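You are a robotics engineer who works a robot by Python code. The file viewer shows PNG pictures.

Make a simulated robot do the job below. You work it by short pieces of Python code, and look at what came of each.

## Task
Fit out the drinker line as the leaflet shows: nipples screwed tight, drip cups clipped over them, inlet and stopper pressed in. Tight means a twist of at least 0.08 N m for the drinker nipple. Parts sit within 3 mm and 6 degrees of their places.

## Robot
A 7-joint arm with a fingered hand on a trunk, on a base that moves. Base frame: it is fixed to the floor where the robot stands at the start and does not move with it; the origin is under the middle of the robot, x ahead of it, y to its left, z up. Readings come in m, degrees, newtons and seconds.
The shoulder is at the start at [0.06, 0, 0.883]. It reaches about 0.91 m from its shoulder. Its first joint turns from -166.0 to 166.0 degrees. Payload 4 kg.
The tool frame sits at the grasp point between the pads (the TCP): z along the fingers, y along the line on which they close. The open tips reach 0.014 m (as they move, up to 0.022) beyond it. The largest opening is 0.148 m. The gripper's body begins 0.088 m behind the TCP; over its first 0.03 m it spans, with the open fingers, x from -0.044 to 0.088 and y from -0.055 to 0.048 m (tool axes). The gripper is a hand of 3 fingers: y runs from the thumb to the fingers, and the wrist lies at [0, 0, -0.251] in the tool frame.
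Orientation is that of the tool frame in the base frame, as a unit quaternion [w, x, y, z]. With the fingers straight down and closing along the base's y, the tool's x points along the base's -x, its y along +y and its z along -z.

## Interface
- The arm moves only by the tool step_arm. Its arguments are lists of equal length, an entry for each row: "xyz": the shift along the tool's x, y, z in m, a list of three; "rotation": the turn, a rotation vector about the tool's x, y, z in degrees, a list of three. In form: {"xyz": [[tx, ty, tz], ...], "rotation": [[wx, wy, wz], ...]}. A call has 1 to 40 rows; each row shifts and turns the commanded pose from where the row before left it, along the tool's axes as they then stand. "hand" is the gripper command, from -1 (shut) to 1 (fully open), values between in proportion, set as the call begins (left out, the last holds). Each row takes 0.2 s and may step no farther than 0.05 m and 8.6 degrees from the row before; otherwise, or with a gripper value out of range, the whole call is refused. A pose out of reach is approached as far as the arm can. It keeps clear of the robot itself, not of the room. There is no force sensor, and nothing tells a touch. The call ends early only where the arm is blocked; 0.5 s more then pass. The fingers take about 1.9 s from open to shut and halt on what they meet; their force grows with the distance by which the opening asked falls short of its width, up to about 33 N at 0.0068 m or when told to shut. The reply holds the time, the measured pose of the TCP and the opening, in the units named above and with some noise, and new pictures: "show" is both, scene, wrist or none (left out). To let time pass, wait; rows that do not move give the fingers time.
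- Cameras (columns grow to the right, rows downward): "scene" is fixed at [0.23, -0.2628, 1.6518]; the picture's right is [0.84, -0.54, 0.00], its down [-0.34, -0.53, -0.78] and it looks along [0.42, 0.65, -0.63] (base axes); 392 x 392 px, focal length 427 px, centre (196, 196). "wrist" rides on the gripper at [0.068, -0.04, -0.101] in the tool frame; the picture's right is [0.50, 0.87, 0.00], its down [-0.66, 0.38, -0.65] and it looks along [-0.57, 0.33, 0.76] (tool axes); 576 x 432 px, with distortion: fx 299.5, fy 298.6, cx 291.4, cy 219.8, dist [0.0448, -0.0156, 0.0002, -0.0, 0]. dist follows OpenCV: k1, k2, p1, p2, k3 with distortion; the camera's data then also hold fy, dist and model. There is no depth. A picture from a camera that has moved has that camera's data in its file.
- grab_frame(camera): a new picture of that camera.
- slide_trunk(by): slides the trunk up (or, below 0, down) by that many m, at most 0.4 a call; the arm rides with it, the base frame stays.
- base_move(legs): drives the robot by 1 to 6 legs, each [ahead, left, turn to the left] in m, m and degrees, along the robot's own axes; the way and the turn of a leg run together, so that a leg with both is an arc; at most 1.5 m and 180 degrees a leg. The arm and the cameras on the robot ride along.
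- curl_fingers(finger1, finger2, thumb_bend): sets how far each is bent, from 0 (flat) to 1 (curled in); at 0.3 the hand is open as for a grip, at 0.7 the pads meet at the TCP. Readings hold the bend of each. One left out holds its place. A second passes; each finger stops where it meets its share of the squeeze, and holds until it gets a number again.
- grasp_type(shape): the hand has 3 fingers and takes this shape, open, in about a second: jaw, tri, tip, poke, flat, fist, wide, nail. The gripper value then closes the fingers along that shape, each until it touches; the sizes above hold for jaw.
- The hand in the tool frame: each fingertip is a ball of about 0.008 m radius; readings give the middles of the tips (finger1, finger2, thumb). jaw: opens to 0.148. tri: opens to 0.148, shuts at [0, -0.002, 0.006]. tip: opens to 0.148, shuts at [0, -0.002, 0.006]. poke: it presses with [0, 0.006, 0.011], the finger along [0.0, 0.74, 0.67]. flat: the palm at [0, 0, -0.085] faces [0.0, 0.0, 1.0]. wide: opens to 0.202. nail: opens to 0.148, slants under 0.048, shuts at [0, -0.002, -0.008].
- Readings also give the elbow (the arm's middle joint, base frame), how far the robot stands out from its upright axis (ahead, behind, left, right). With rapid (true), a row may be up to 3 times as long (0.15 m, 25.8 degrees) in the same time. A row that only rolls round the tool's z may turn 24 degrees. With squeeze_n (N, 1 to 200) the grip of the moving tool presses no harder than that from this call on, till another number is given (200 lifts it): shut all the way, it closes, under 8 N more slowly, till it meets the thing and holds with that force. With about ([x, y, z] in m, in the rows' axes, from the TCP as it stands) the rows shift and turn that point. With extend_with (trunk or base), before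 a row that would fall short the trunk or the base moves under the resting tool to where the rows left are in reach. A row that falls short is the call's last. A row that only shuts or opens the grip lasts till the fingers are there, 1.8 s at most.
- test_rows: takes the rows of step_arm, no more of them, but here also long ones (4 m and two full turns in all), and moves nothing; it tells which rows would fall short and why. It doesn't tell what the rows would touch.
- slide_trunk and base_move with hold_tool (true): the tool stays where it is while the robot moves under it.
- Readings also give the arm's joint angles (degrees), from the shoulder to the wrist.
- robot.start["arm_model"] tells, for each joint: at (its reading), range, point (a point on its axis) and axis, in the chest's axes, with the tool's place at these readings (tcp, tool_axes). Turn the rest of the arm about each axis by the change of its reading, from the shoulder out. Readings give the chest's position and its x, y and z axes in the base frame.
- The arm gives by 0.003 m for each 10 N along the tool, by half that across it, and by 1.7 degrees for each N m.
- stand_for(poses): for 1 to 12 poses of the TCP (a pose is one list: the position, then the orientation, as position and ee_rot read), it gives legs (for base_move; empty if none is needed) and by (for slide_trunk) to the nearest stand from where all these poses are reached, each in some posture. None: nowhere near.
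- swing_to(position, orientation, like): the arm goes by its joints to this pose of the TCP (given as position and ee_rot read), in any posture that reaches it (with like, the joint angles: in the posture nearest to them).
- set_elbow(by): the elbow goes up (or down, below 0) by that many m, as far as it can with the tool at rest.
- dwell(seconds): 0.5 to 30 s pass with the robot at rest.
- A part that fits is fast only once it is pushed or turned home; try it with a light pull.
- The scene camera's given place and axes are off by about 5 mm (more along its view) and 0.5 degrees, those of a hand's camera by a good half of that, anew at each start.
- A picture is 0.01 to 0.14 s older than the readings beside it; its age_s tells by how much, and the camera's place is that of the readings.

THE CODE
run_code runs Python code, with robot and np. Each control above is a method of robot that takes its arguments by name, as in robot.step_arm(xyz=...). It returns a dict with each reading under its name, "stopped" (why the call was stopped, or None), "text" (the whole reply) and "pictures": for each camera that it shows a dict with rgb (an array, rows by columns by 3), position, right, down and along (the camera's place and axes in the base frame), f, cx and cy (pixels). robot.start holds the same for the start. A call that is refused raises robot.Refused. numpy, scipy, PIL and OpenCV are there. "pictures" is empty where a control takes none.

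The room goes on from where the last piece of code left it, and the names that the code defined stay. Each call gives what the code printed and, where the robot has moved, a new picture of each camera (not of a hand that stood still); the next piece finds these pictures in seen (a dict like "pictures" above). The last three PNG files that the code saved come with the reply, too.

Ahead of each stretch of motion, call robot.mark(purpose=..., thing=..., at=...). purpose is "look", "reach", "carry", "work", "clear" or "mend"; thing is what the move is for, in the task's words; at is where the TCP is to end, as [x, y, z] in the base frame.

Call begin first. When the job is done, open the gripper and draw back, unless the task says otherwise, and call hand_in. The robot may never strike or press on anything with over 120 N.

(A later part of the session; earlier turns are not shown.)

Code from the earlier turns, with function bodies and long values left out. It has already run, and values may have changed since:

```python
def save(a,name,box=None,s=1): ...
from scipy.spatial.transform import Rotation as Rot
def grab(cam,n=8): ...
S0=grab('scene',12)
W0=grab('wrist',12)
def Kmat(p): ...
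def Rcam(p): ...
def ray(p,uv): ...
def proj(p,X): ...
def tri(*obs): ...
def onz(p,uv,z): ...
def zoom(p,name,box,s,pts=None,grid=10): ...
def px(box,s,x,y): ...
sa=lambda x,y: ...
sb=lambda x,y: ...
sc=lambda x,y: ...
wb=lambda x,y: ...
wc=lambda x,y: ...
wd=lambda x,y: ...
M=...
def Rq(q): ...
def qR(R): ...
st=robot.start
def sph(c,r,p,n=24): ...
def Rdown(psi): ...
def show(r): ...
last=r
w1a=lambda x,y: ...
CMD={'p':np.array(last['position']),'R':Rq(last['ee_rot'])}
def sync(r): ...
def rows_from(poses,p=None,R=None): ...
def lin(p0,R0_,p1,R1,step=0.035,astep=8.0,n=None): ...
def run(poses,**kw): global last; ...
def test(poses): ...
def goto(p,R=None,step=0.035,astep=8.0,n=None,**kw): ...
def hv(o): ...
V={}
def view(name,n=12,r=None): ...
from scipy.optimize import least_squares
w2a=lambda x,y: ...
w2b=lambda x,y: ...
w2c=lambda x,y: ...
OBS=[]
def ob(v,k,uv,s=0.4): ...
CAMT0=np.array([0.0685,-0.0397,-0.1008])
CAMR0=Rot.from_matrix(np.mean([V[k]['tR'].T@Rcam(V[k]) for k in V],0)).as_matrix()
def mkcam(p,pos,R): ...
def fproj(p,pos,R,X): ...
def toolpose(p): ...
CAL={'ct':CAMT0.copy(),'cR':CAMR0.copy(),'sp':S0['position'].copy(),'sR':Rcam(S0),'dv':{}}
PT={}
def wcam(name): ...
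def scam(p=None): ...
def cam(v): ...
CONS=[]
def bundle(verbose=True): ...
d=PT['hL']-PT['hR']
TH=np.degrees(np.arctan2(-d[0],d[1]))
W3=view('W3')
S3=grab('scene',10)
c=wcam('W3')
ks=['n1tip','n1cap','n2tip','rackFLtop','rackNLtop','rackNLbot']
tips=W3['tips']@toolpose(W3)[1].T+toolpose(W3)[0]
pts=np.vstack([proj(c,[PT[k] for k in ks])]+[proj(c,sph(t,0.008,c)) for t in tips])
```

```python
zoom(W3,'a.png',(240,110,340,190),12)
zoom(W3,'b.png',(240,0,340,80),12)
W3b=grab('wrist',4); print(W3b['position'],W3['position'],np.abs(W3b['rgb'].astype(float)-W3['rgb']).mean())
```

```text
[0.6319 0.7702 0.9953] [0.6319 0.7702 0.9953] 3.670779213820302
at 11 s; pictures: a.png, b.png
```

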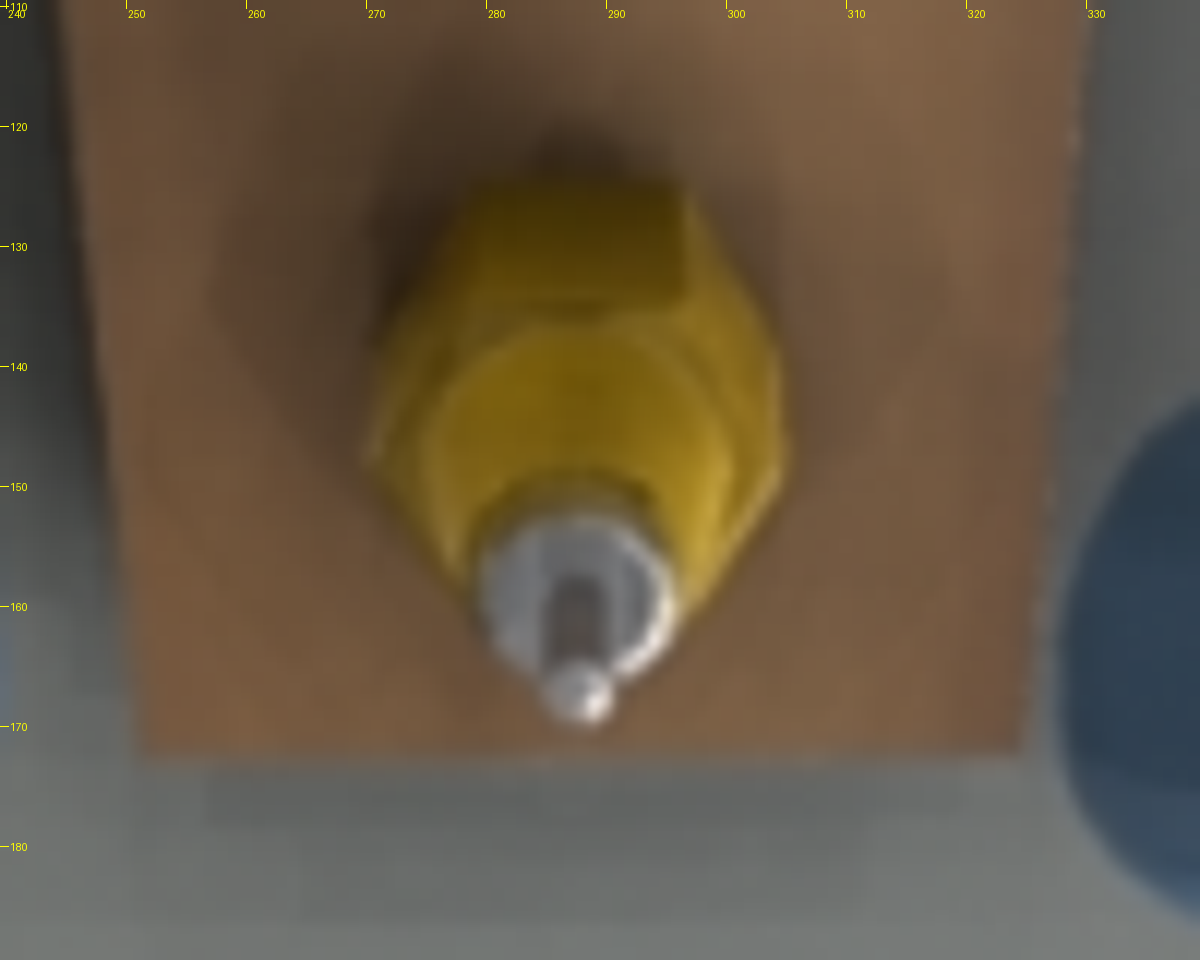

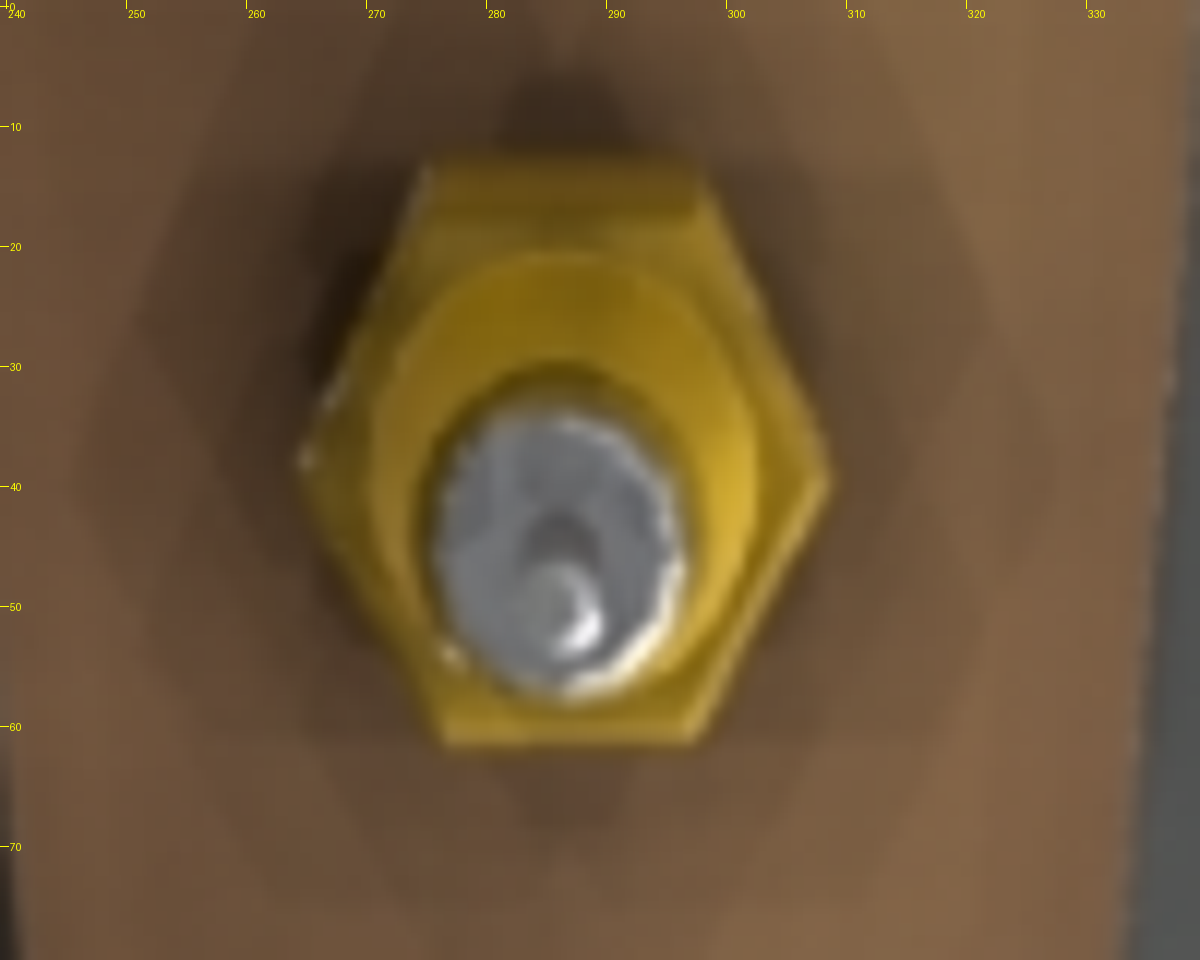

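```python
w3a=lambda x,y:px((240,110),12,x,y); w3b=lambda x,y:px((240,0),12,x,y)
ob('W3','n1tip',w3a(578,692));ob('W3','n1cap',w3a(578,597));ob('W3','n2tip',w3b(560,608));ob('W3','n2cap',w3b(560,552))
ob('W3','rackFLtop',w3a(140,760),.6);ob('W3','rackNLtop',w3a(1025,755),.6)
# centre line of finger2 (lies in the tool's plane of symmetry)
def edges(p,v,u0,u1):
    row=p['rgb'][v-1:v+2].astype(float).mean(0); b=row[:,2]-row[:,0]
    seg=b[u0:u1]; th=(seg.max()+np.median(np.r_[seg[:4],seg[-4:]]))/2; th=min(th,18)
    i=np.where(seg>th)[0]; a,c=i[0],i[-1]
    return u0+a-(seg[a]-th)/(seg[a]-seg[a-1]), u0+c+(seg[c]-th)/(seg[c]-seg[c+1])
for nm,vs in [('W1',[298,305,312,335,350,385,395]),('W3',[235,245,255,300,310,330,375,390])]:
    for v in vs:
        a,b=edges(V[nm],v,250,326); print(nm,v,round((a+b)/2,2),round(b-a,1))
bundle()
```

```text
W1 298 289.17 30.2
W1 305 289.09 33.7
W1 312 289.04 34.6
W1 335 289.0 30.9
W1 350 288.99 34.6
W1 385 288.8 38.7
W1 395 289.41 43.2
W3 235 288.26 35.7
W3 245 288.18 40.0
W3 255 288.21 40.1
W3 300 288.17 36.3
W3 310 288.27 36.8
W3 330 288.11 38.1
W3 375 287.63 45.7
W3 390 287.33 48.5
cost 5.2312963421135885 n 169 dcam mm [ 1.6149  0.6543 -0.6569] +- [1.4761 1.261  2.9507] deg [-0.0533 -0.0542  0.1795] +- [0.1596 0.1492 0.1359] scene [ 1.8191 -6.3036 -5.0814] [-0.3826  0.5123 -0.1014]
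hL [0.4757 0.6744 0.8796] [1.3 1.5 3.1]
hM [0.5006 0.5061 0.8796] [1.5 1.5 3.1]
hR [0.5255 0.3377 0.8796] [1.9 1.7 3.2]
inlettop [0.6475 0.6729 0.864 ] [3.5 4.1 4.6]
leafL [0.7107 0.7127 0.8032] [2.1 1.9 3.6]
n1 [0.6207 0.8525 0.8295] [1.8 1.8 3.5]
n1cap [0.6216 0.8522 0.8478] [1.2 1.3 3.3]
n1tip [0.6215 0.8524 0.8558] [1.2 1.3 3.3]
n2 [0.6291 0.7985 0.829 ] [1.8 1.7 3.5]
n2cap [0.6295 0.7978 0.8479] [1.2 1.4 3.3]
n2tip [0.6294 0.7979 0.8559] [1.2 1.4 3.3]
n3 [0.6367 0.744  0.8294] [1.8 1.7 3.4]
n3cap [0.6376 0.7432 0.8479] [1.3 1.5 3.3]
n3tip [0.6376 0.7433 0.8559] [1.3 1.5 3.3]
rackFLtop [0.6429 0.881  0.8204] [1.2 1.4 3.5]
rackNLbot [0.5945 0.8737 0.7981] [1.9 1.7 3.8]
rackNLtop [0.5933 0.8738 0.8202] [1.2 1.5 3.6]
rackNRbot [0.6393 0.5789 0.7981] [2.7 2.6 3.8]
screwL [0.4587 0.5865 0.804 ] [1.7 1.7 3.2]
screwR [0.4844 0.418  0.804 ] [2.  1.8 3.3]
stoptop [0.6579 0.6092 0.8367] [3.4 3.6 4.7]
W0 [0.1 0.  0. ] [ 0.01 -0.01 -0.02]; W1 [0.1 0.  0.1] [ 0.   -0.02  0.01]; W2 [-0.2 -0.  -0.2] [-0.01  0.03 -0.01]; W3 [ 0.1 -0.   0.1] [ 0. -0.  0.];
at 11 s; pictures: none, as the robot has not moved
```

```python
c=wcam('W3')
def zat(c,uv,xy):
    o,v=ray(c,uv); t=np.dot(np.array(xy)-o[:2],v[:2])/np.dot(v[:2],v[:2]); return o+t*v
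ex=np.array([np.cos(np.radians(TH)),np.sin(np.radians(TH)),0]); ey=np.array([-ex[1],ex[0],0]); ez=np.array([0,0,1.])
a=onz(c,w3a(580,175),0.8202); print(a-PT['n1cap'], zat(c,w3a(580,305),a[:2]))
print('hex corners',onz(c,w3b(302,462),0.834)-PT['n2cap'],onz(c,w3b(832,480),0.834)-PT['n2cap'])
goto([0.6215,0.8523,0.852],step=0.02); print(last['fingertips'])
W4=view('W4',8); print(toolpose(W4)[0])
```

```text
[ 0.0012 -0.0084 -0.0276] [0.6227 0.8437 0.8352]
hex corners [ 0.0101  0.001  -0.0139] [-0.0103 -0.0013 -0.0139]
t 12.4 pos [0.6226, 0.8499, 0.8526] err mm [ 1.1 -2.4  0.6] rot err [-0.09 -0.06 -0.26] open 0.0385 bend [0.59, 0.59, 0.6] q [-7.1, 58.2, 29.7, 68.0, -29.0, 60.9, -111.4] chest [0.0585, 0.5425, 1.0823]
[[0.0246, 0.0144, 0.0061], [-0.0242, 0.014, 0.0057], [-0.0004, -0.0282, 0.006]]
[0.6222 0.8491 0.8524]
at 12 s; pictures: scene, wrist
```

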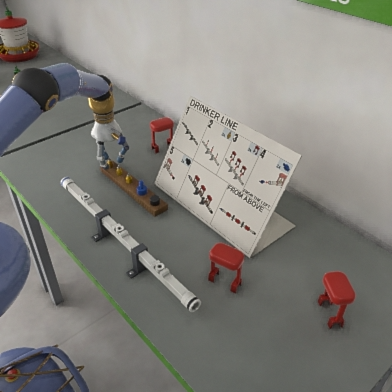

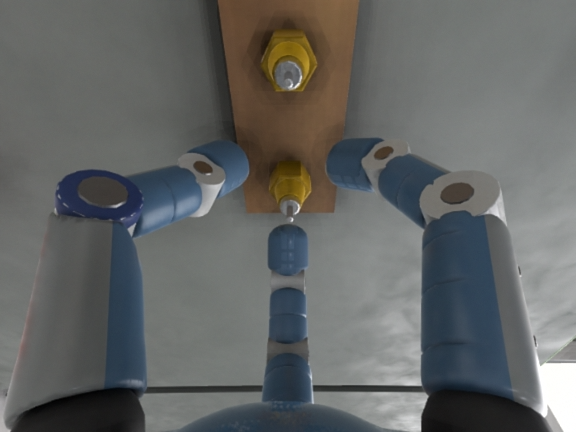

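```python
c=wcam('W4'); ks=['n1tip','n1cap','n2tip','n2cap','rackFLtop','rackNLtop']
zoom(W4,'a.png',(235,145,345,235),12,proj(c,[PT[k] for k in ks]))
zoom(W4,'b.png',(240,20,340,100),12,proj(c,[PT[k] for k in ks]))
AM=robot.start['arm_model']
def fk(r):
    q=np.array(r['joint angles'])-np.array(AM['at']); T=np.eye(4)
    for a,p,d in zip(AM['axis'],AM['point'],q):
        a=np.array(a)/np.linalg.norm(a);R=Rot.from_rotvec(a*np.radians(d)).as_matrix();A=np.eye(4);A[:3,:3]=R;A[:3,3]=np.array(p)-R@p;T=T@A
    C=np.array(r['chest axes']).T
    return np.array(r['chest position'])+C@(T[:3,:3]@AM['tcp']+T[:3,3]), C@T[:3,:3]@np.array(AM['tool_axes']).T
print(fk(last)[0],last['position'],fk(st)[0],st['position'])
print(last['text'])
```

```text
[0.6231 0.8508 0.8526] [0.6226, 0.8499, 0.8526] [0.2741 0.2867 1.1251] [0.2735, 0.2862, 1.1234]
clock: 12.4
position: [0.6226, 0.8499, 0.8526]
ee_rot: [0.0, -0.561, 0.828, -0.001]
opening: 0.0385
shape: jaw
bend: [0.59, 0.59, 0.6]
fingertips: [[0.0246, 0.0144, 0.0061], [-0.0242, 0.014, 0.0057], [-0.0004, -0.0282, 0.006]]
joint angles: [-7.1, 58.2, 29.7, 68.0, -29.0, 60.9, -111.4]
elbow: [0.4081, 0.6433, 1.2316]
joints allow a turn about the tool's z of: [320.0, -70.0]
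trunk travel left (down, up): [-0.517, 0.073]
robot x, y, heading: [0.0582, 0.5421, 7.8]
stands out: [0.667, 0.303, 0.339, 0.288]
chest position: [0.0585, 0.5425, 1.0823]
chest axes: [[0.9905, 0.1374, -0.0001], [-0.1374, 0.9905, -0.0001], [0.0001, 0.0001, 1.0]]
at 12 s; pictures: a.png, b.png
```

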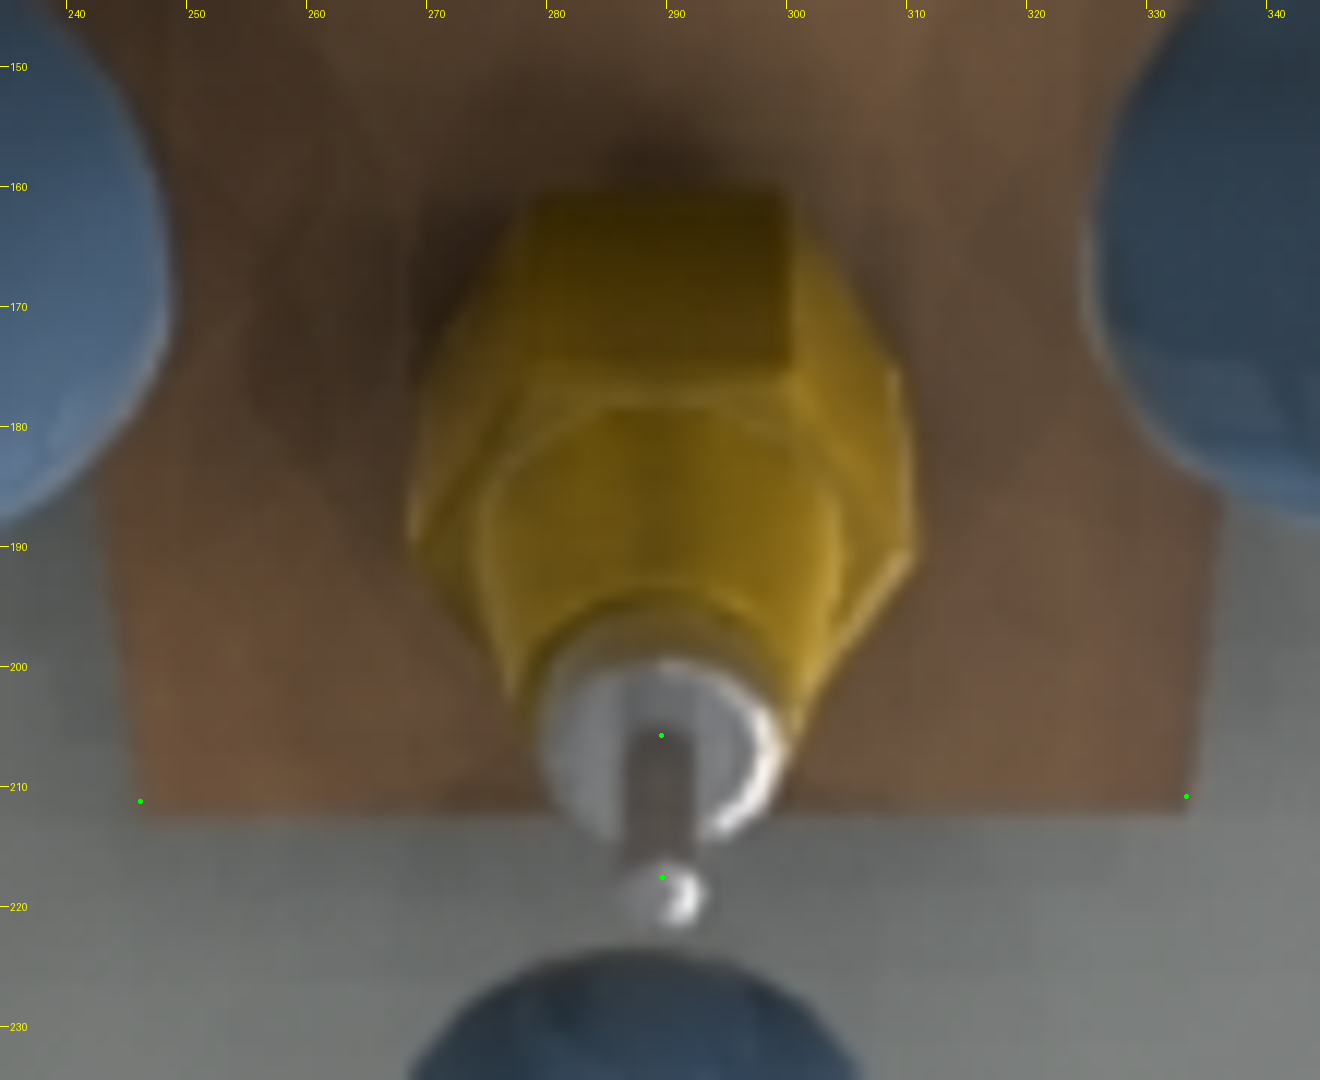

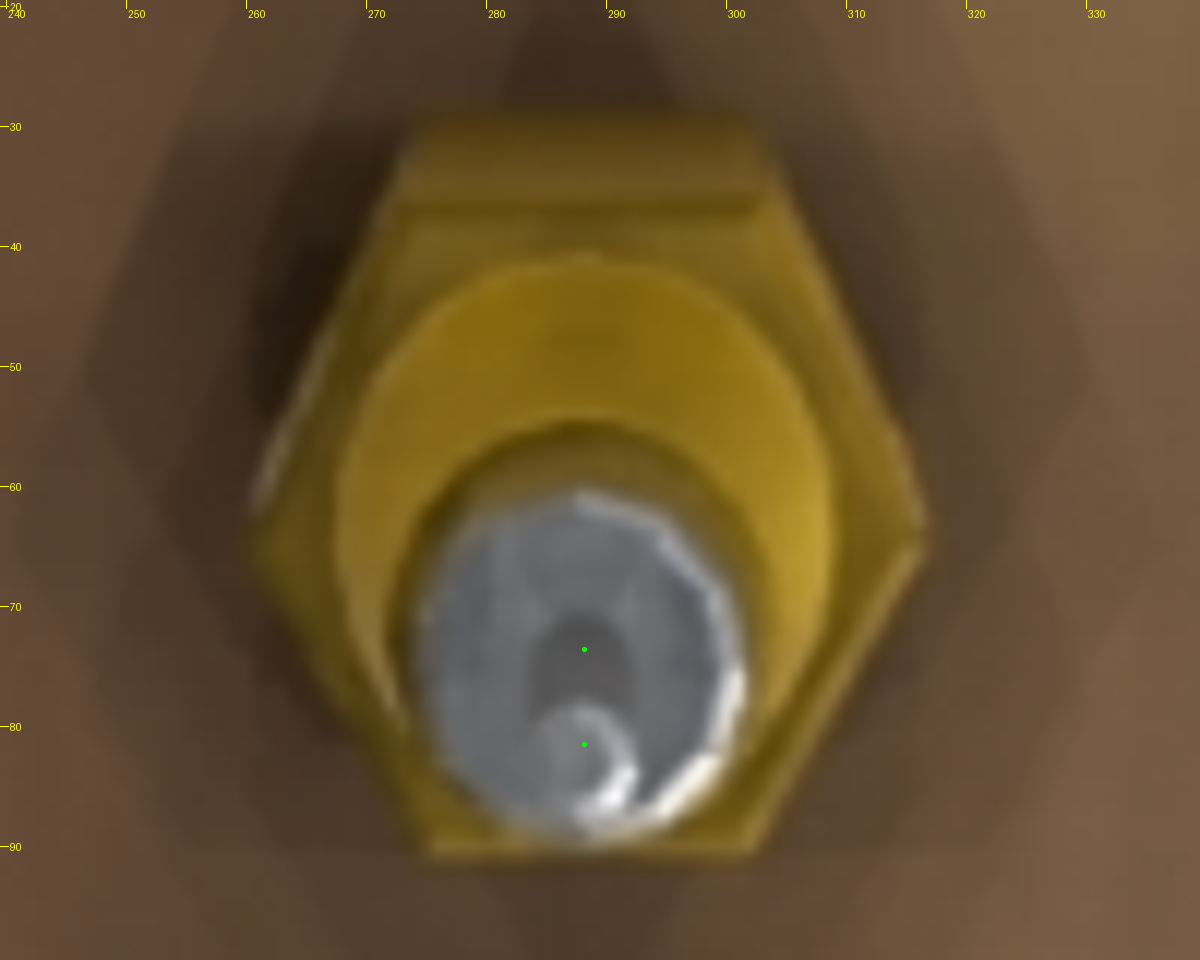

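```python
w4a=lambda x,y:px((235,145),12,x,y); w4b=lambda x,y:px((240,20),12,x,y)
ob('W4','n1tip',w4a(663,894));ob('W4','n1cap',w4a(661,753));ob('W4','n2tip',w4b(583,762));ob('W4','n2cap',w4b(583,668))
ob('W4','rackFLtop',w4a(147,820),.6);ob('W4','rackNLtop',w4a(1190,814),.6)
# finger2 centre line: the tool's plane of symmetry
nsym=np.array([0.5,np.sqrt(3)/2,0])
def symcon(P,ct,cR):
    out=[]
    for tip,u in [(np.array([-0.0711,0.041,0.006]),289.1),(np.array([-0.0248,0.0143,0.006]),288.2)]:
        out.append((fproj(W0,ct,cR,tip)[0,0]-u)/0.7)
    return out
CONS.append(symcon)
bundle()
def vpose(name):
    t,R=toolpose(V[name]); d=CAL['dv'].get(name,np.zeros(6)); return t+d[:3],Rot.from_rotvec(d[3:]).as_matrix()@R
t,R=vpose('W4'); print('\n',t,PT['n1cap']-t)
```

```text
cost 6.288398401111236 n 189 dcam mm [ 1.7464  1.3608 -0.6648] +- [1.4153 0.5714 2.9508] deg [-0.0509 -0.0674  0.177 ] +- [0.1152 0.1451 0.1264] scene [ 1.9358 -5.5799 -5.2112] [-0.3807  0.4909 -0.0966]
hL [0.4753 0.675  0.8798] [0.9 1.3 3.1]
hM [0.5002 0.5067 0.8798] [1.2 1.3 3.1]
hR [0.5251 0.3384 0.8798] [1.6 1.4 3.1]
inlettop [0.647  0.6734 0.8643] [3.3 4.1 4.6]
leafL [0.7101 0.7132 0.8036] [1.7 1.8 3.5]
n1 [0.6201 0.8527 0.83  ] [1.5 1.8 3.4]
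n1cap [0.6209 0.8524 0.8483] [0.5 1.2 3.1]
n1tip [0.6208 0.8526 0.8563] [0.5 1.2 3.1]
n2 [0.6285 0.7988 0.8294] [1.4 1.7 3.4]
n2cap [0.6289 0.7981 0.8484] [0.5 1.3 3.2]
n2tip [0.6288 0.7982 0.8563] [0.5 1.3 3.1]
n3 [0.6361 0.7444 0.8298] [1.4 1.7 3.3]
n3cap [0.637  0.7437 0.8484] [0.8 1.4 3.2]
n3tip [0.637  0.7437 0.8563] [0.8 1.4 3.2]
rackFLtop [0.642  0.8811 0.8213] [0.6 1.4 3.3]
rackNLbot [0.594  0.874  0.7985] [1.7 1.7 3.7]
rackNLtop [0.5927 0.8739 0.8211] [0.6 1.4 3.4]
rackNRbot [0.6388 0.5794 0.7985] [2.4 2.5 3.7]
screwL [0.4583 0.587  0.8044] [1.2 1.6 3.2]
screwR [0.4841 0.4186 0.8044] [1.6 1.6 3.2]
stoptop [0.6574 0.6098 0.837 ] [3.2 3.6 4.6]
W0 [0.1 0.1 0.1] [ 0.02 -0.01 -0.  ]; W1 [ 0.1 -0.1  0.1] [-0.01 -0.02 -0.  ]; W2 [-0.2 -0.1 -0.2] [-0.01  0.03 -0.01]; W3 [0.  0.2 0.3] [0.01 0.01 0.02]; W4 [ 0.  -0.1 -0.2] [-0.01 -0.01 -0.01]; 
 [0.6223 0.849  0.8522] [-0.0013  0.0034 -0.0038]
at 12 s; pictures: none, as the robot has not moved
```

```python
def rel(d,R=None,step=0.02,n=None,**kw):
    return goto(CMD['p']+np.array(d,float),R,step=step,n=n,**kw)
CMD['p']=t.copy()
goto([0.6209,0.8523,0.8375],step=0.01)
W5=view('W5',6); print(toolpose(W5)[0])
c=wcam('W5'); zoom(W5,'a.png',(220,140,360,260),9,proj(c,[PT[k] for k in ks]))
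```

```text
t 13.1 pos [0.6213, 0.8532, 0.8371] err mm [ 0.4  0.9 -0.4] rot err [-0.25 -0.03 -0.26] open 0.0389 bend [0.59, 0.59, 0.6] q [-7.9, 59.8, 29.2, 67.4, -29.5, 59.8, -110.9] chest [0.0585, 0.5426, 1.0823]
[0.6209 0.8541 0.8374]
at 13 s; pictures: scene, wrist, a.png
```

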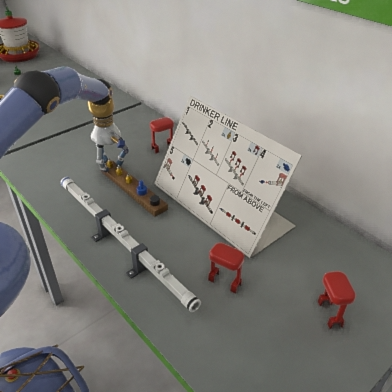

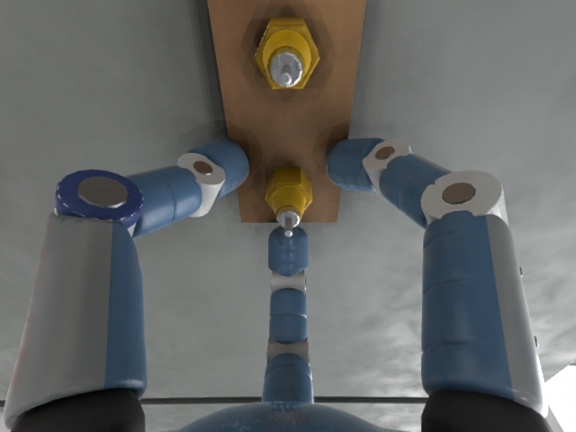

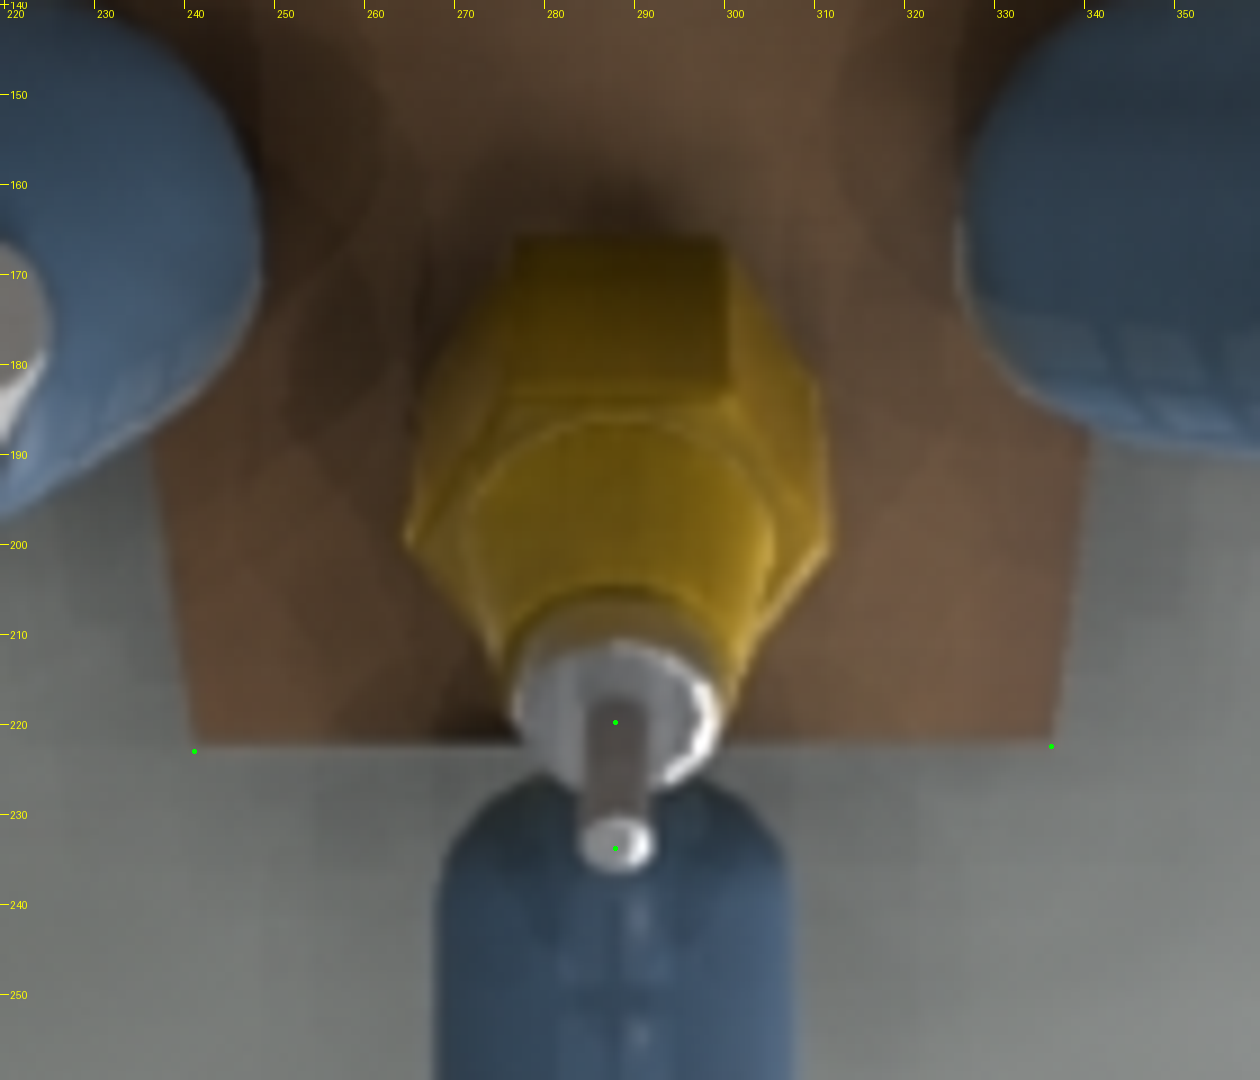

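```python
def grip(h,sq=None,n=1):
    kw={'hand':h}
    if sq: kw['squeeze_n']=sq
    r=run([(CMD['p'],CMD['R'])]*n,**kw); print(r['fingertips']); return r
def gcentre(r):
    T=np.array(r['fingertips']); N=np.array([[np.sqrt(3)/2,.5],[-np.sqrt(3)/2,.5],[0,-1]])
    s=np.linalg.solve(np.c_[N,np.ones(3)],(T[:,:2]*N).sum(1)); return s
grip(-1,18); print(gcentre(last))
W6=view('W6',6); print(toolpose(W6)[0])
c=wcam('W6'); zoom(W6,'a.png',(220,140,360,260),9,proj(c,[PT[k] for k in ks]))
```

```text
t 14.6 pos [0.6219, 0.8532, 0.8368] err mm [ 1.   0.9 -0.7] rot err [-0.25 -0.03 -0.26] open 0.0162 bend [0.67, 0.67, 0.67] q [-7.9, 59.8, 29.2, 67.5, -29.5, 59.8, -110.8] chest [0.0586, 0.5424, 1.0822]
[[0.011, 0.0078, 0.0053], [-0.014, 0.0088, 0.0033], [0.0004, -0.0123, 0.005]]
[-0.0018  0.0018  0.0141]
[0.6214 0.8529 0.8371]
at 15 s; pictures: scene, wrist, a.png
```

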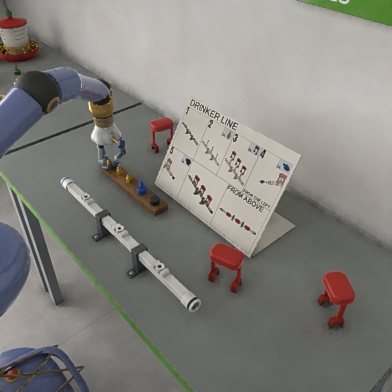

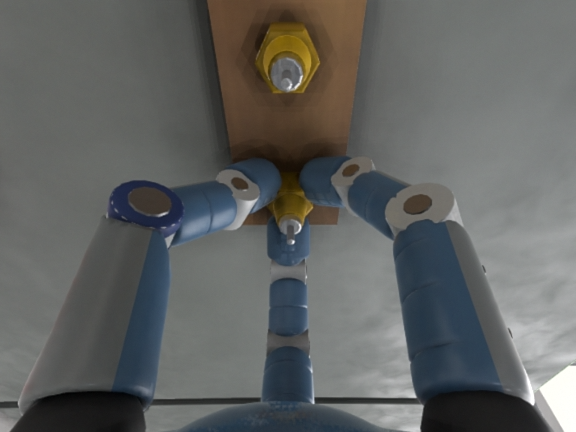

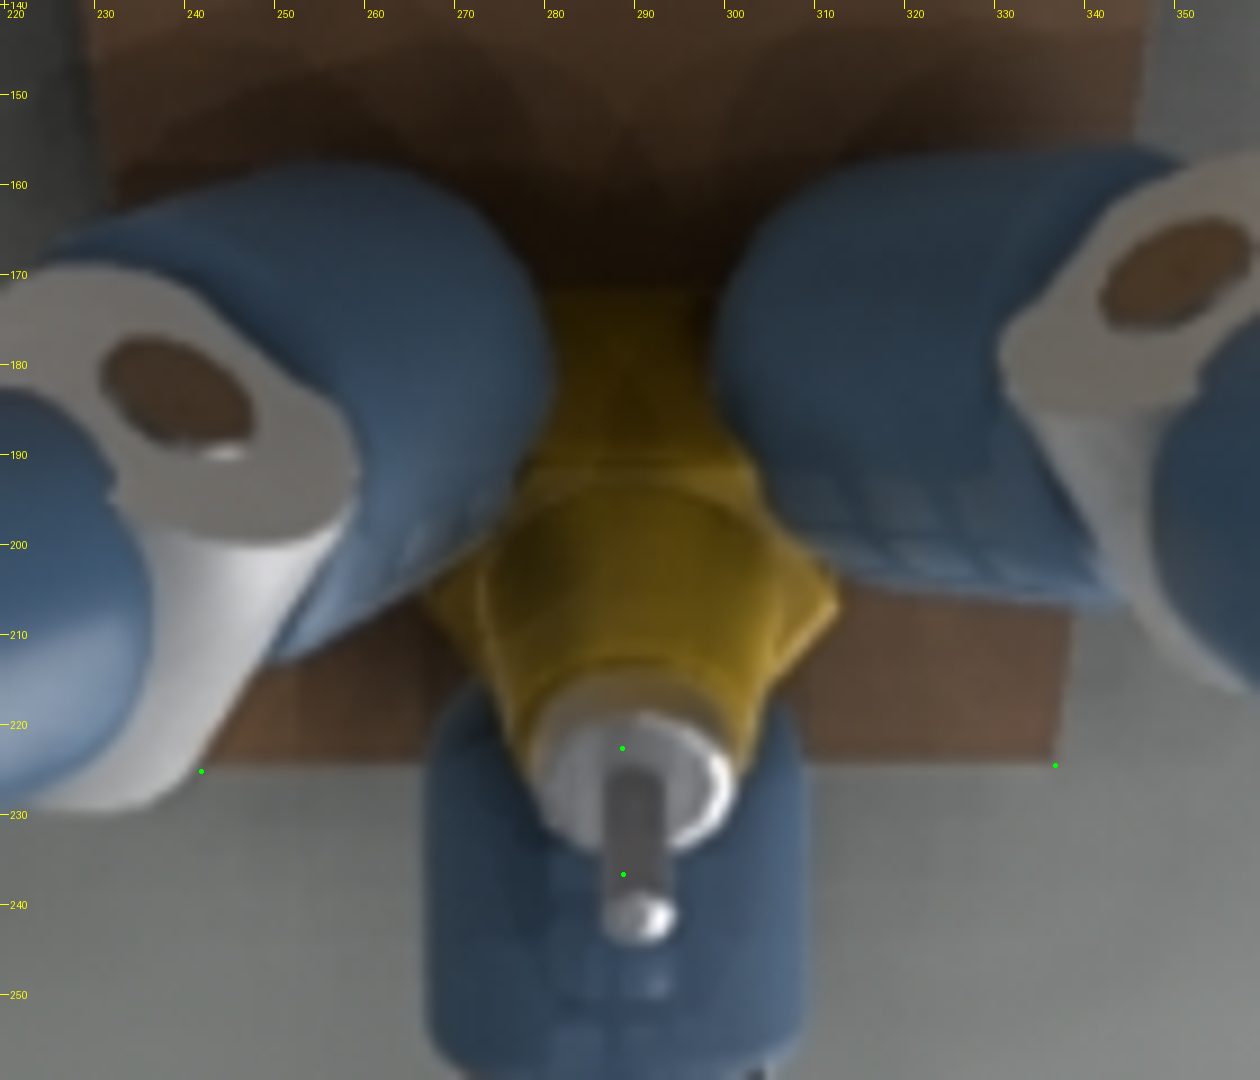

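```python
def curve(pts,Rs=None,step=0.03,astep=8.0,rad=0.04,p0=None,R0_=None,rot_from=0.0,rot_to=1.0,R1=None,psi=None):
    # rounded polyline from the commanded pose through pts; the turn is spread between rot_from and rot_to of the length
    P=[np.array(CMD['p'] if p0 is None else p0,float)]+[np.array(p,float) for p in pts]; Ra=CMD['R'] if R0_ is None else R0_
    D=[P[0]]
    for i in range(1,len(P)-1):
        a,b,c_=P[i-1],P[i],P[i+1]; la,lc=np.linalg.norm(b-a),np.linalg.norm(c_-b)
        ra=rad[i-1] if hasattr(rad,'__len__') else rad
        s=b+(a-b)/la*min(ra,la*0.5); e=b+(c_-b)/lc*min(ra,lc*0.5)
        D+= [ (1-u)**2*s+2*u*(1-u)*b+u*u*e for u in np.linspace(0,1,20)]
    D.append(P[-1]); D=np.array(D); L=np.r_[0,np.cumsum(np.linalg.norm(np.diff(D,axis=0),axis=1))]
    if psi is not None: rv=Ra.T@np.array([0,0,np.radians(psi)])
    else: rv=Rot.from_matrix(Ra.T@(Ra if R1 is None else R1)).as_rotvec()
    ang=np.degrees(np.linalg.norm(rv))
    s=np.linspace(0,1,2001); fr=np.clip((s-rot_from)/(rot_to-rot_from),0,1)
    edge=np.minimum(s,1-s)*L[-1]; vel=step*np.clip(0.35+edge/0.05,0,1)
    cost=np.maximum(np.diff(s)*L[-1]/vel[1:],np.diff(fr)*ang/astep); T=np.r_[0,np.cumsum(cost)]; n=int(np.ceil(T[-1]))
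    out=[]
    for i in range(1,n+1):
        u=np.interp(T[-1]*i/n,T,s); f=np.interp(u,s,fr)
        out.append((np.array([np.interp(u*L[-1],L,D[:,j]) for j in range(3)]),Ra@Rot.from_rotvec(rv*f).as_matrix()))
    return out
def here():
    CMD['p']=np.array(last['position'],float)
hL=PT['hL'].copy()
robot.mark(purpose='carry',thing='drinker nipple',at=[hL[0],hL[1],0.91])
here()
p=CMD['p']
ps=curve([[p[0],p[1],0.91],[hL[0]+0.03,hL[1]+0.036,0.945],[hL[0],hL[1],0.932]],rad=[0.04,0.03],rot_from=0.15,rot_to=0.9,R1=Rdown(105))
test(ps); run(ps); print(last['fingertips'],gcentre(last))
W7=view('W7'); S7=grab('scene',10)
c=wcam('W7'); zoom(W7,'a.png',(200,100,380,260),7,proj(c,[PT['hL']]))
zoom(S7,'b.png',(50,140,130,220),12)
```

```text
every row is in reach
fingertips at the last pose, as now bent (base frame): [[0.469, 0.663, 0.929], [0.463, 0.688, 0.931], [0.486, 0.679, 0.929]]
t 17.5 pos [0.4731, 0.6761, 0.9329] err mm [-2.2  1.1  0.9] rot err [-0.14 -0.18 -0.05] open 0.0161 bend [0.67, 0.67, 0.67] q [28.9, 22.5, 47.5, 120.5, -23.3, 46.2, -154.1] chest [0.0586, 0.5425, 1.0823]
[[0.0122, 0.0063, 0.0045], [-0.0128, 0.008, 0.0026], [-0.0005, -0.0139, 0.0057]] [-0.0008  0.0003  0.0142]
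at 18 s; pictures: scene, wrist, a.png, b.png
```

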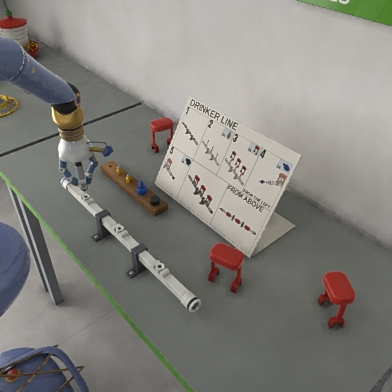

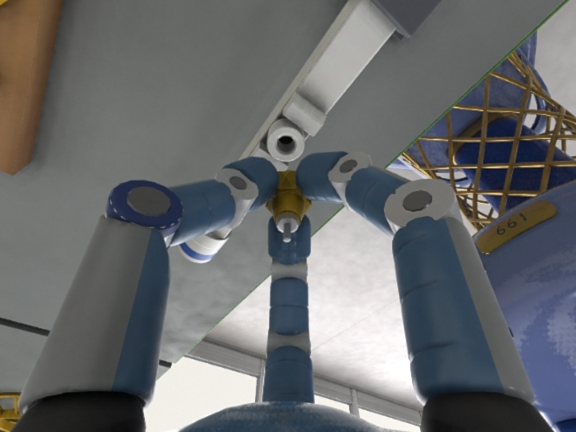

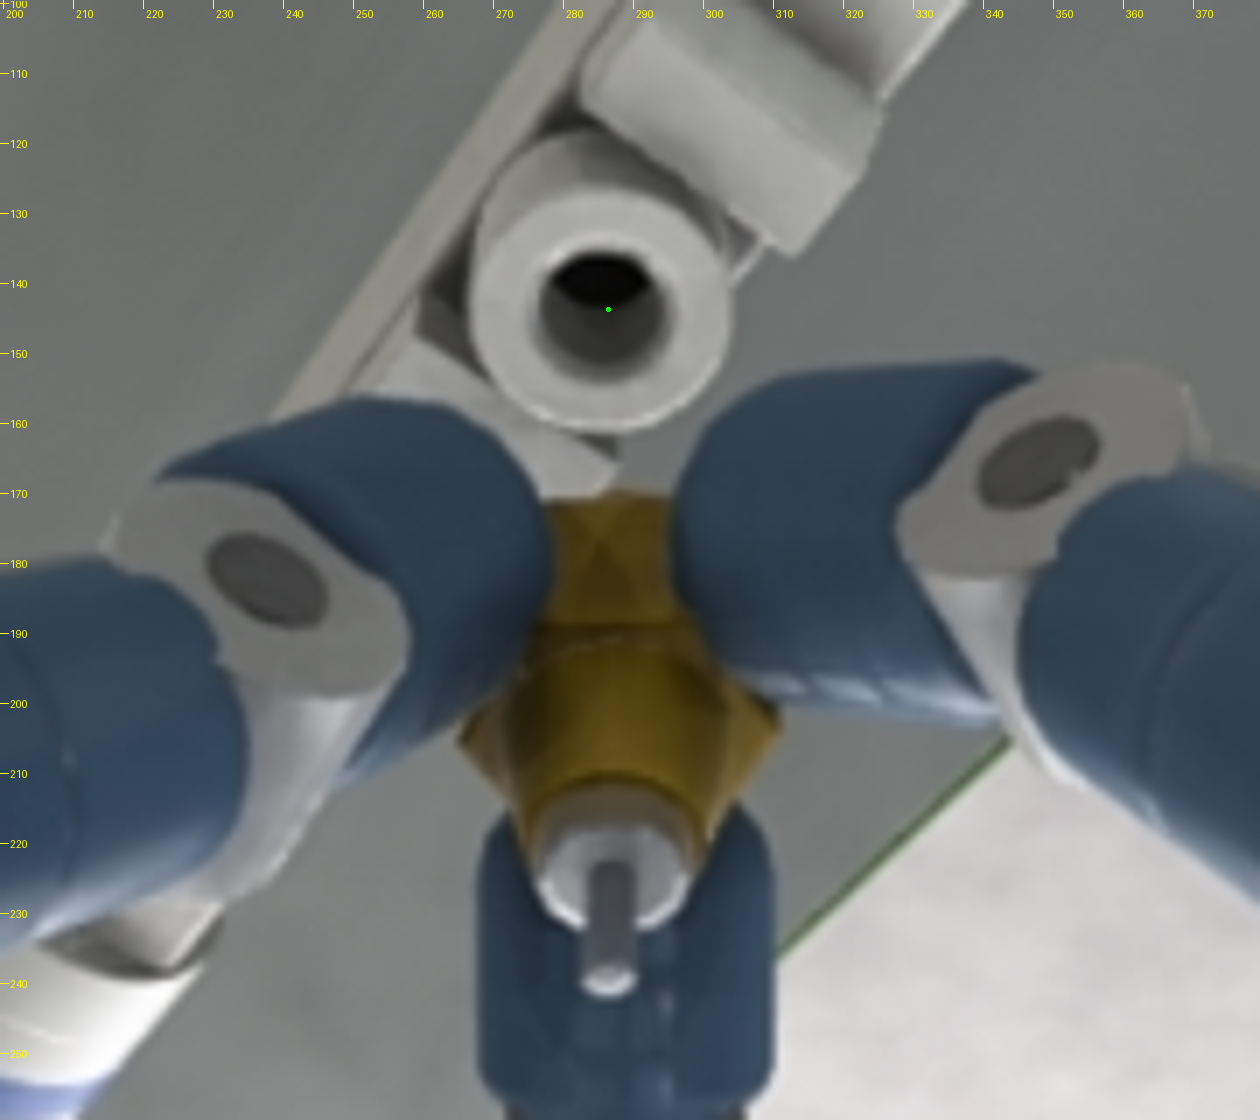

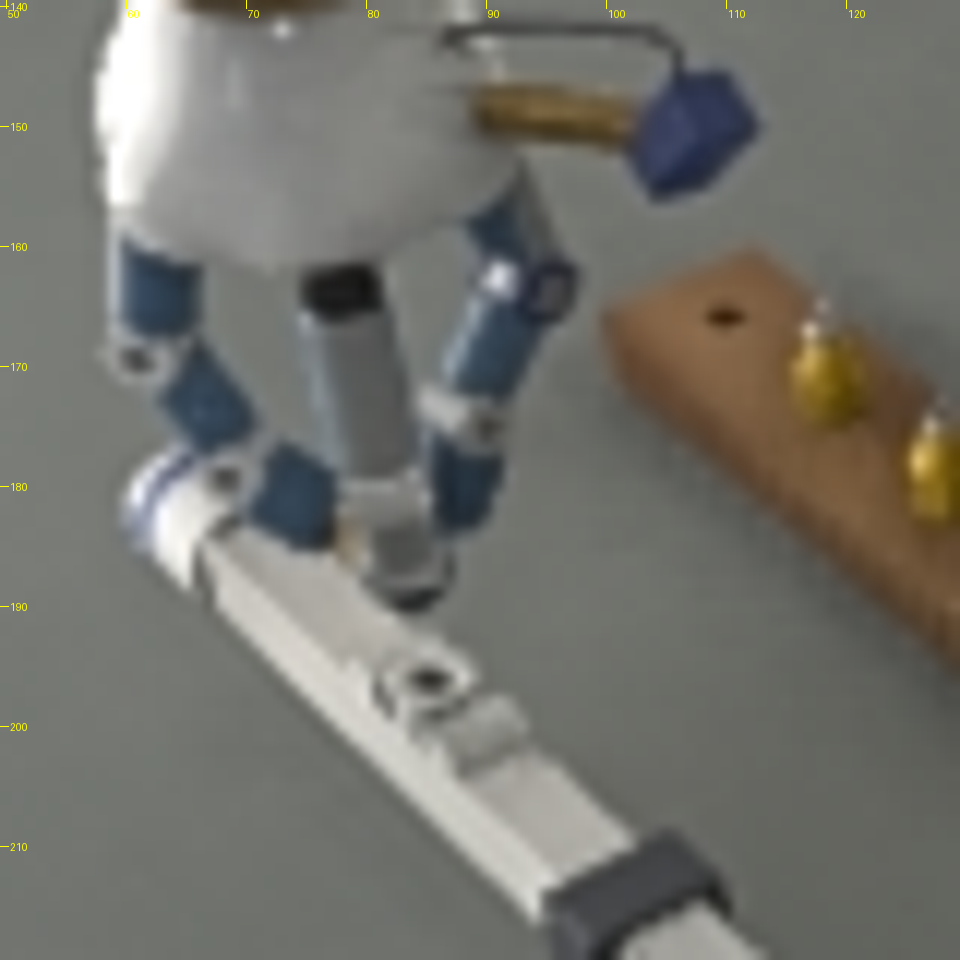

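```python
from scipy.ndimage import map_coordinates, gaussian_filter
def samp(img,uv): return map_coordinates(img,[uv[:,1],uv[:,0]],order=1,mode='nearest')
def gray(p): return p['rgb'].astype(float).mean(2)
def circ(c,r,a=np.array([1.,0,0]),b=np.array([0,1.,0]),t=None):
    t=np.linspace(0,2*np.pi,48,endpoint=False) if t is None else t
    return c+r*(np.cos(t)[:,None]*a+np.sin(t)[:,None]*b)
c=wcam('W7')
w7=lambda x,y:px((200,100),7,x,y)
for uv in [w7(470,310),w7(733,310),w7(602,190),w7(602,433),w7(535,312),w7(672,312),w7(603,246),w7(603,385)]:
    print(onz(c,uv,PT['hL'][2])-PT['hL'])
ob('W7','hL',w7(602.5,314),0.3)
w5=lambda x,y:px((220,140),9,x,y)
ob('W5','n1tip',w5(616,843));ob('W5','n1cap',w5(616,716));ob('W5','rackFLtop',w5(193,745),.6);ob('W5','rackNLtop',w5(1053,742),.6)
bundle()
c=wcam('W5'); a=onz(c,w5(620,238),PT['rackNLtop'][2]); print('\n',a-PT['n1cap'],zat(c,w5(620,400),a[:2])-PT['n1cap'])
for uv in [w5(403,541),w5(832,546)]: print(onz(c,uv,PT['rackNLtop'][2]+0.014)-PT['n1cap'])
zoom(W7,'a.png',(255,160,325,250),14)
```

```text
[0.0078 0.0078 0.    ]
[-0.0071 -0.007   0.    ]
[ 0.0073 -0.0068  0.    ]
[-0.0073  0.0084  0.    ]
[0.004  0.0043 0.    ]
[-0.0037 -0.0034  0.    ]
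[ 0.0041 -0.0036  0.    ]
[-0.0043  0.0051  0.    ]
cost 6.701284648834207 n 211 dcam mm [ 1.4227  1.531  -0.6987] +- [0.72   0.3892 2.9518] deg [-0.0227 -0.038   0.2091] +- [0.1027 0.1095 0.119 ] scene [ 2.0769 -5.1329 -5.1212] [-0.3964  0.4816 -0.0602]
hL [0.4753 0.6754 0.88  ] [0.5 0.6 3.1]
hM [0.5   0.507 0.88 ] [0.8 0.7 3.1]
hR [0.5248 0.3386 0.88  ] [1.3 1.  3.1]
inlettop [0.6468 0.6737 0.8643] [3.3 3.9 4.5]
leafL [0.7099 0.7135 0.8035] [1.6 1.1 3.5]
n1 [0.6199 0.853  0.83  ] [1.4 1.4 3.4]
n1cap [0.6208 0.8527 0.8483] [0.4 0.8 3.1]
n1tip [0.6207 0.8529 0.8563] [0.4 0.8 3.1]
n2 [0.6283 0.7991 0.8295] [1.4 1.3 3.3]
n2cap [0.6287 0.7984 0.8484] [0.4 0.7 3.1]
n2tip [0.6287 0.7985 0.8563] [0.4 0.7 3.1]
n3 [0.6359 0.7447 0.8298] [1.3 1.2 3.3]
n3cap [0.6368 0.744  0.8483] [0.7 0.8 3.1]
n3tip [0.6369 0.744  0.8562] [0.7 0.7 3.1]
rackFLtop [0.6419 0.8814 0.8211] [0.5 1.1 3.2]
rackNLbot [0.5938 0.8742 0.7986] [1.6 1.3 3.6]
rackNLtop [0.5926 0.8741 0.8211] [0.6 1.1 3.3]
rackNRbot [0.6385 0.5797 0.7986] [2.4 2.3 3.6]
screwL [0.4582 0.5874 0.8045] [1.  1.  3.2]
screwR [0.4839 0.419  0.8045] [1.4 1.2 3.2]
stoptop [0.6572 0.6101 0.837 ] [3.2 3.3 4.6]
W0 [0.  0.1 0.1] [ 0.02 -0.01  0.  ]; W1 [ 0.1 -0.1  0.1] [-0.01 -0.03 -0.  ]; W2 [-0.2 -0.  -0.3] [-0.01  0.03 -0.01]; W3 [0.1 0.2 0.3] [0.01 0.   0.02]; W4 [ 0.  -0.2 -0.3] [-0.01 -0.01 -0.01]; W5 [-0.   0.2  0.1] [0. 0. 0.]; W7 [ 0.  -0.2 -0.1] [-0. -0. -0.]; 
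 [ 0.0011 -0.0083 -0.0271] [ 0.001  -0.0083 -0.0127]
[ 0.0102  0.0015 -0.0131]
[-0.0103 -0.0011 -0.0131]
at 18 s; pictures: a.png
```

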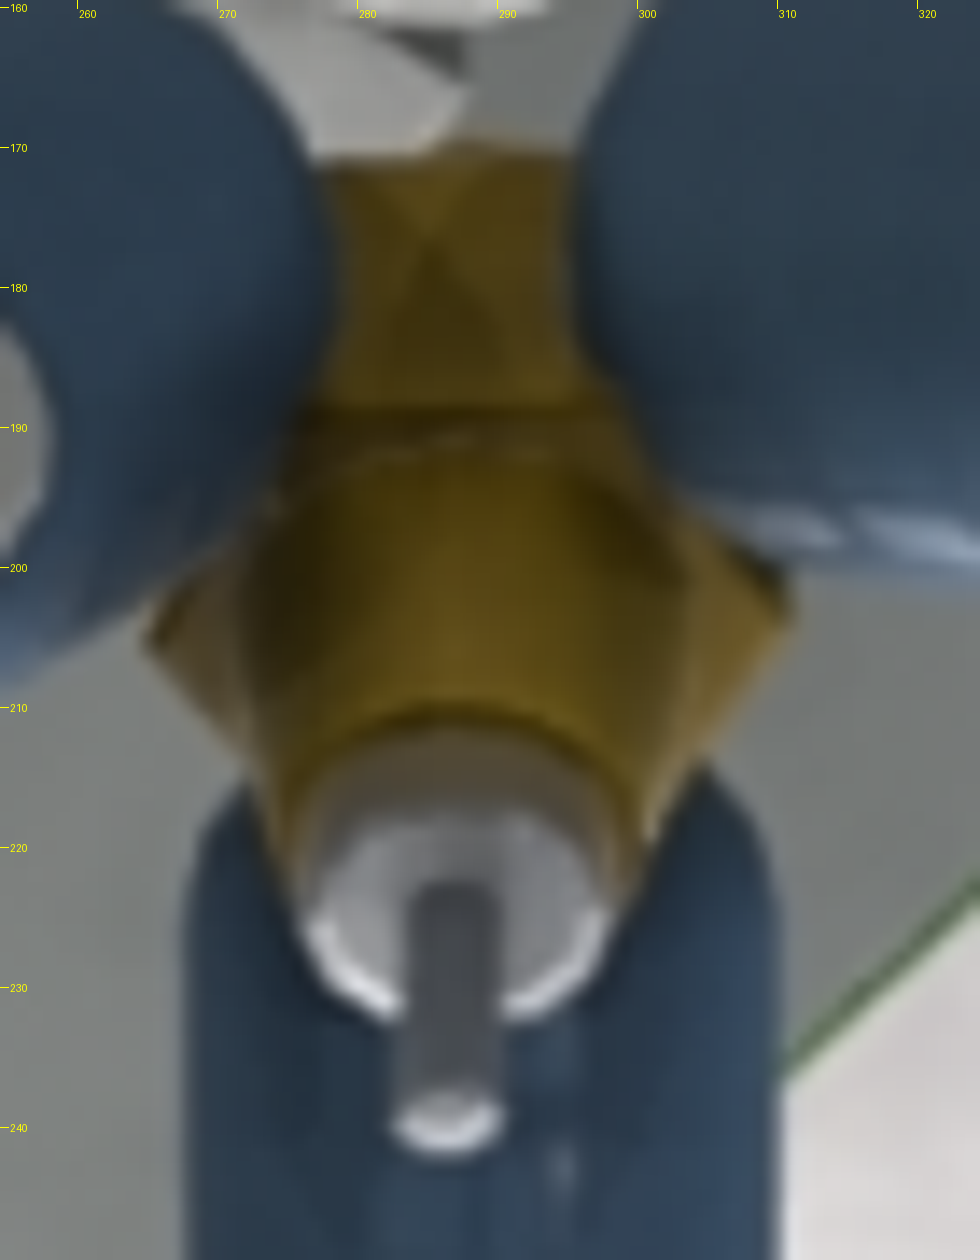

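```python
# nipple model: origin at the hex's underside, z up along the pin, y away from the camera
NM={'cL':[0.0104,0,0.014],'cR':[-0.0104,0,0.014],'cap':[0,0,0.027],'tip':[0,0,0.035],'eb':[0,-0.009,0],'et':[0,-0.009,0.014]}
f2=np.array([-np.sqrt(3)/2,.5,0]); NB=np.array([np.cross(f2,[0,0,-1.]),f2,[0,0,-1.]]).T
def nipfit(o,prior=None,off=None,ps=0.0005):
    def pose(x): return x[:3],NB@Rot.from_rotvec(x[3:]).as_matrix()
    def f(x):
        t,R=pose(x); r=[]
        for k,uv in o.items():
            e=fproj(W0,CAL['ct'],CAL['cR'],t+R@NM[k])[0]-uv+(0 if off is None else off[k])
            r+= [e[1]/0.4] if k in('eb','et') else list(e/0.4)
        if prior is not None: r+=list(((t+R@[0,0,0.009])[:2]-prior)/ps)
        return np.array(r)
    s=least_squares(f,np.array([0,0,0.015,0,0,0.]),x_scale=1e-3); t,R=pose(s.x)
    print('res',np.round(s.fun,1),'\n origin mm',np.round(t*1e3,1),'axis',R[:,2],'rot',np.round(np.degrees(s.x[3:]),1))
    return t,R
o5={'cL':w5(403,541),'cR':w5(832,546),'cap':w5(616,716),'tip':w5(616,843),'eb':w5(620,238),'et':w5(620,400)}
t5,R5=vpose('W5'); true5=R5.T@(PT['n1cap']-[0,0,0.027]-t5); print('true',true5*1e3)
Rn5=R5.T@np.array([ex,ey,ez]).T
OFF={k:np.array(o5[k])-fproj(W0,CAL['ct'],CAL['cR'],true5+Rn5@NM[k])[0] for k in o5}; print(OFF)
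nipfit(o5)
w7b=lambda x,y:px((255,160),14,x,y)
o7={'cL':w7b(141,640),'cR':w7b(794,606),'cap':w7b(456,912),'tip':w7b(449,1120),'eb':w7b(400,156),'et':w7b(450,408)}
nipfit(o7,off=OFF); tn,Rn=nipfit(o7,prior=gcentre(last)[:2],off=OFF)
print(vpose('W7'))
```

```text
true [ 1.4633 -0.4891 16.2132]
{'cL': array([ 0.1641, -0.1696]), 'cR': array([-0.286 ,  0.6875]), 'cap': array([ 0.0185, -0.0507]), 'tip': array([0.1883, 0.3994]), 'eb': array([0.2831, 1.1326]), 'et': array([0.5371, 1.7768])}
res [ 1.   0.5 -1.   0.5  0.1  1.1 -0.1 -0.3 -0.3 -1.5] 
 origin mm [-0.3  0.4 18.8] axis [-0.0114  0.0105 -0.9999] rot [-0.9 -0.2 -1.2]
res [-0.3  0.8  0.4  0.6 -0.2 -0.5  0.1 -0.8 -1.5  1.5] 
 origin mm [ 0.1  0.4 15.9] axis [-0.0359  0.0002 -0.9994] rot [-1.7  1.1  5.8]
res [-0.2  0.7  0.1  0.6 -0.2 -0.5  0.1 -0.9 -1.4  1.7  0.5  0.4] 
 origin mm [-0.2  0.5 16.3] axis [-0.0387  0.0033 -0.9992] rot [-2.   1.   5.8]
(array([0.4728, 0.6758, 0.9332]), array([[ 0.2576, -0.9663,  0.0018],
       [-0.9663, -0.2576, -0.0028],
       [ 0.0032, -0.001 , -1.    ]]))
at 18 s; pictures: none, as the robot has not moved
```

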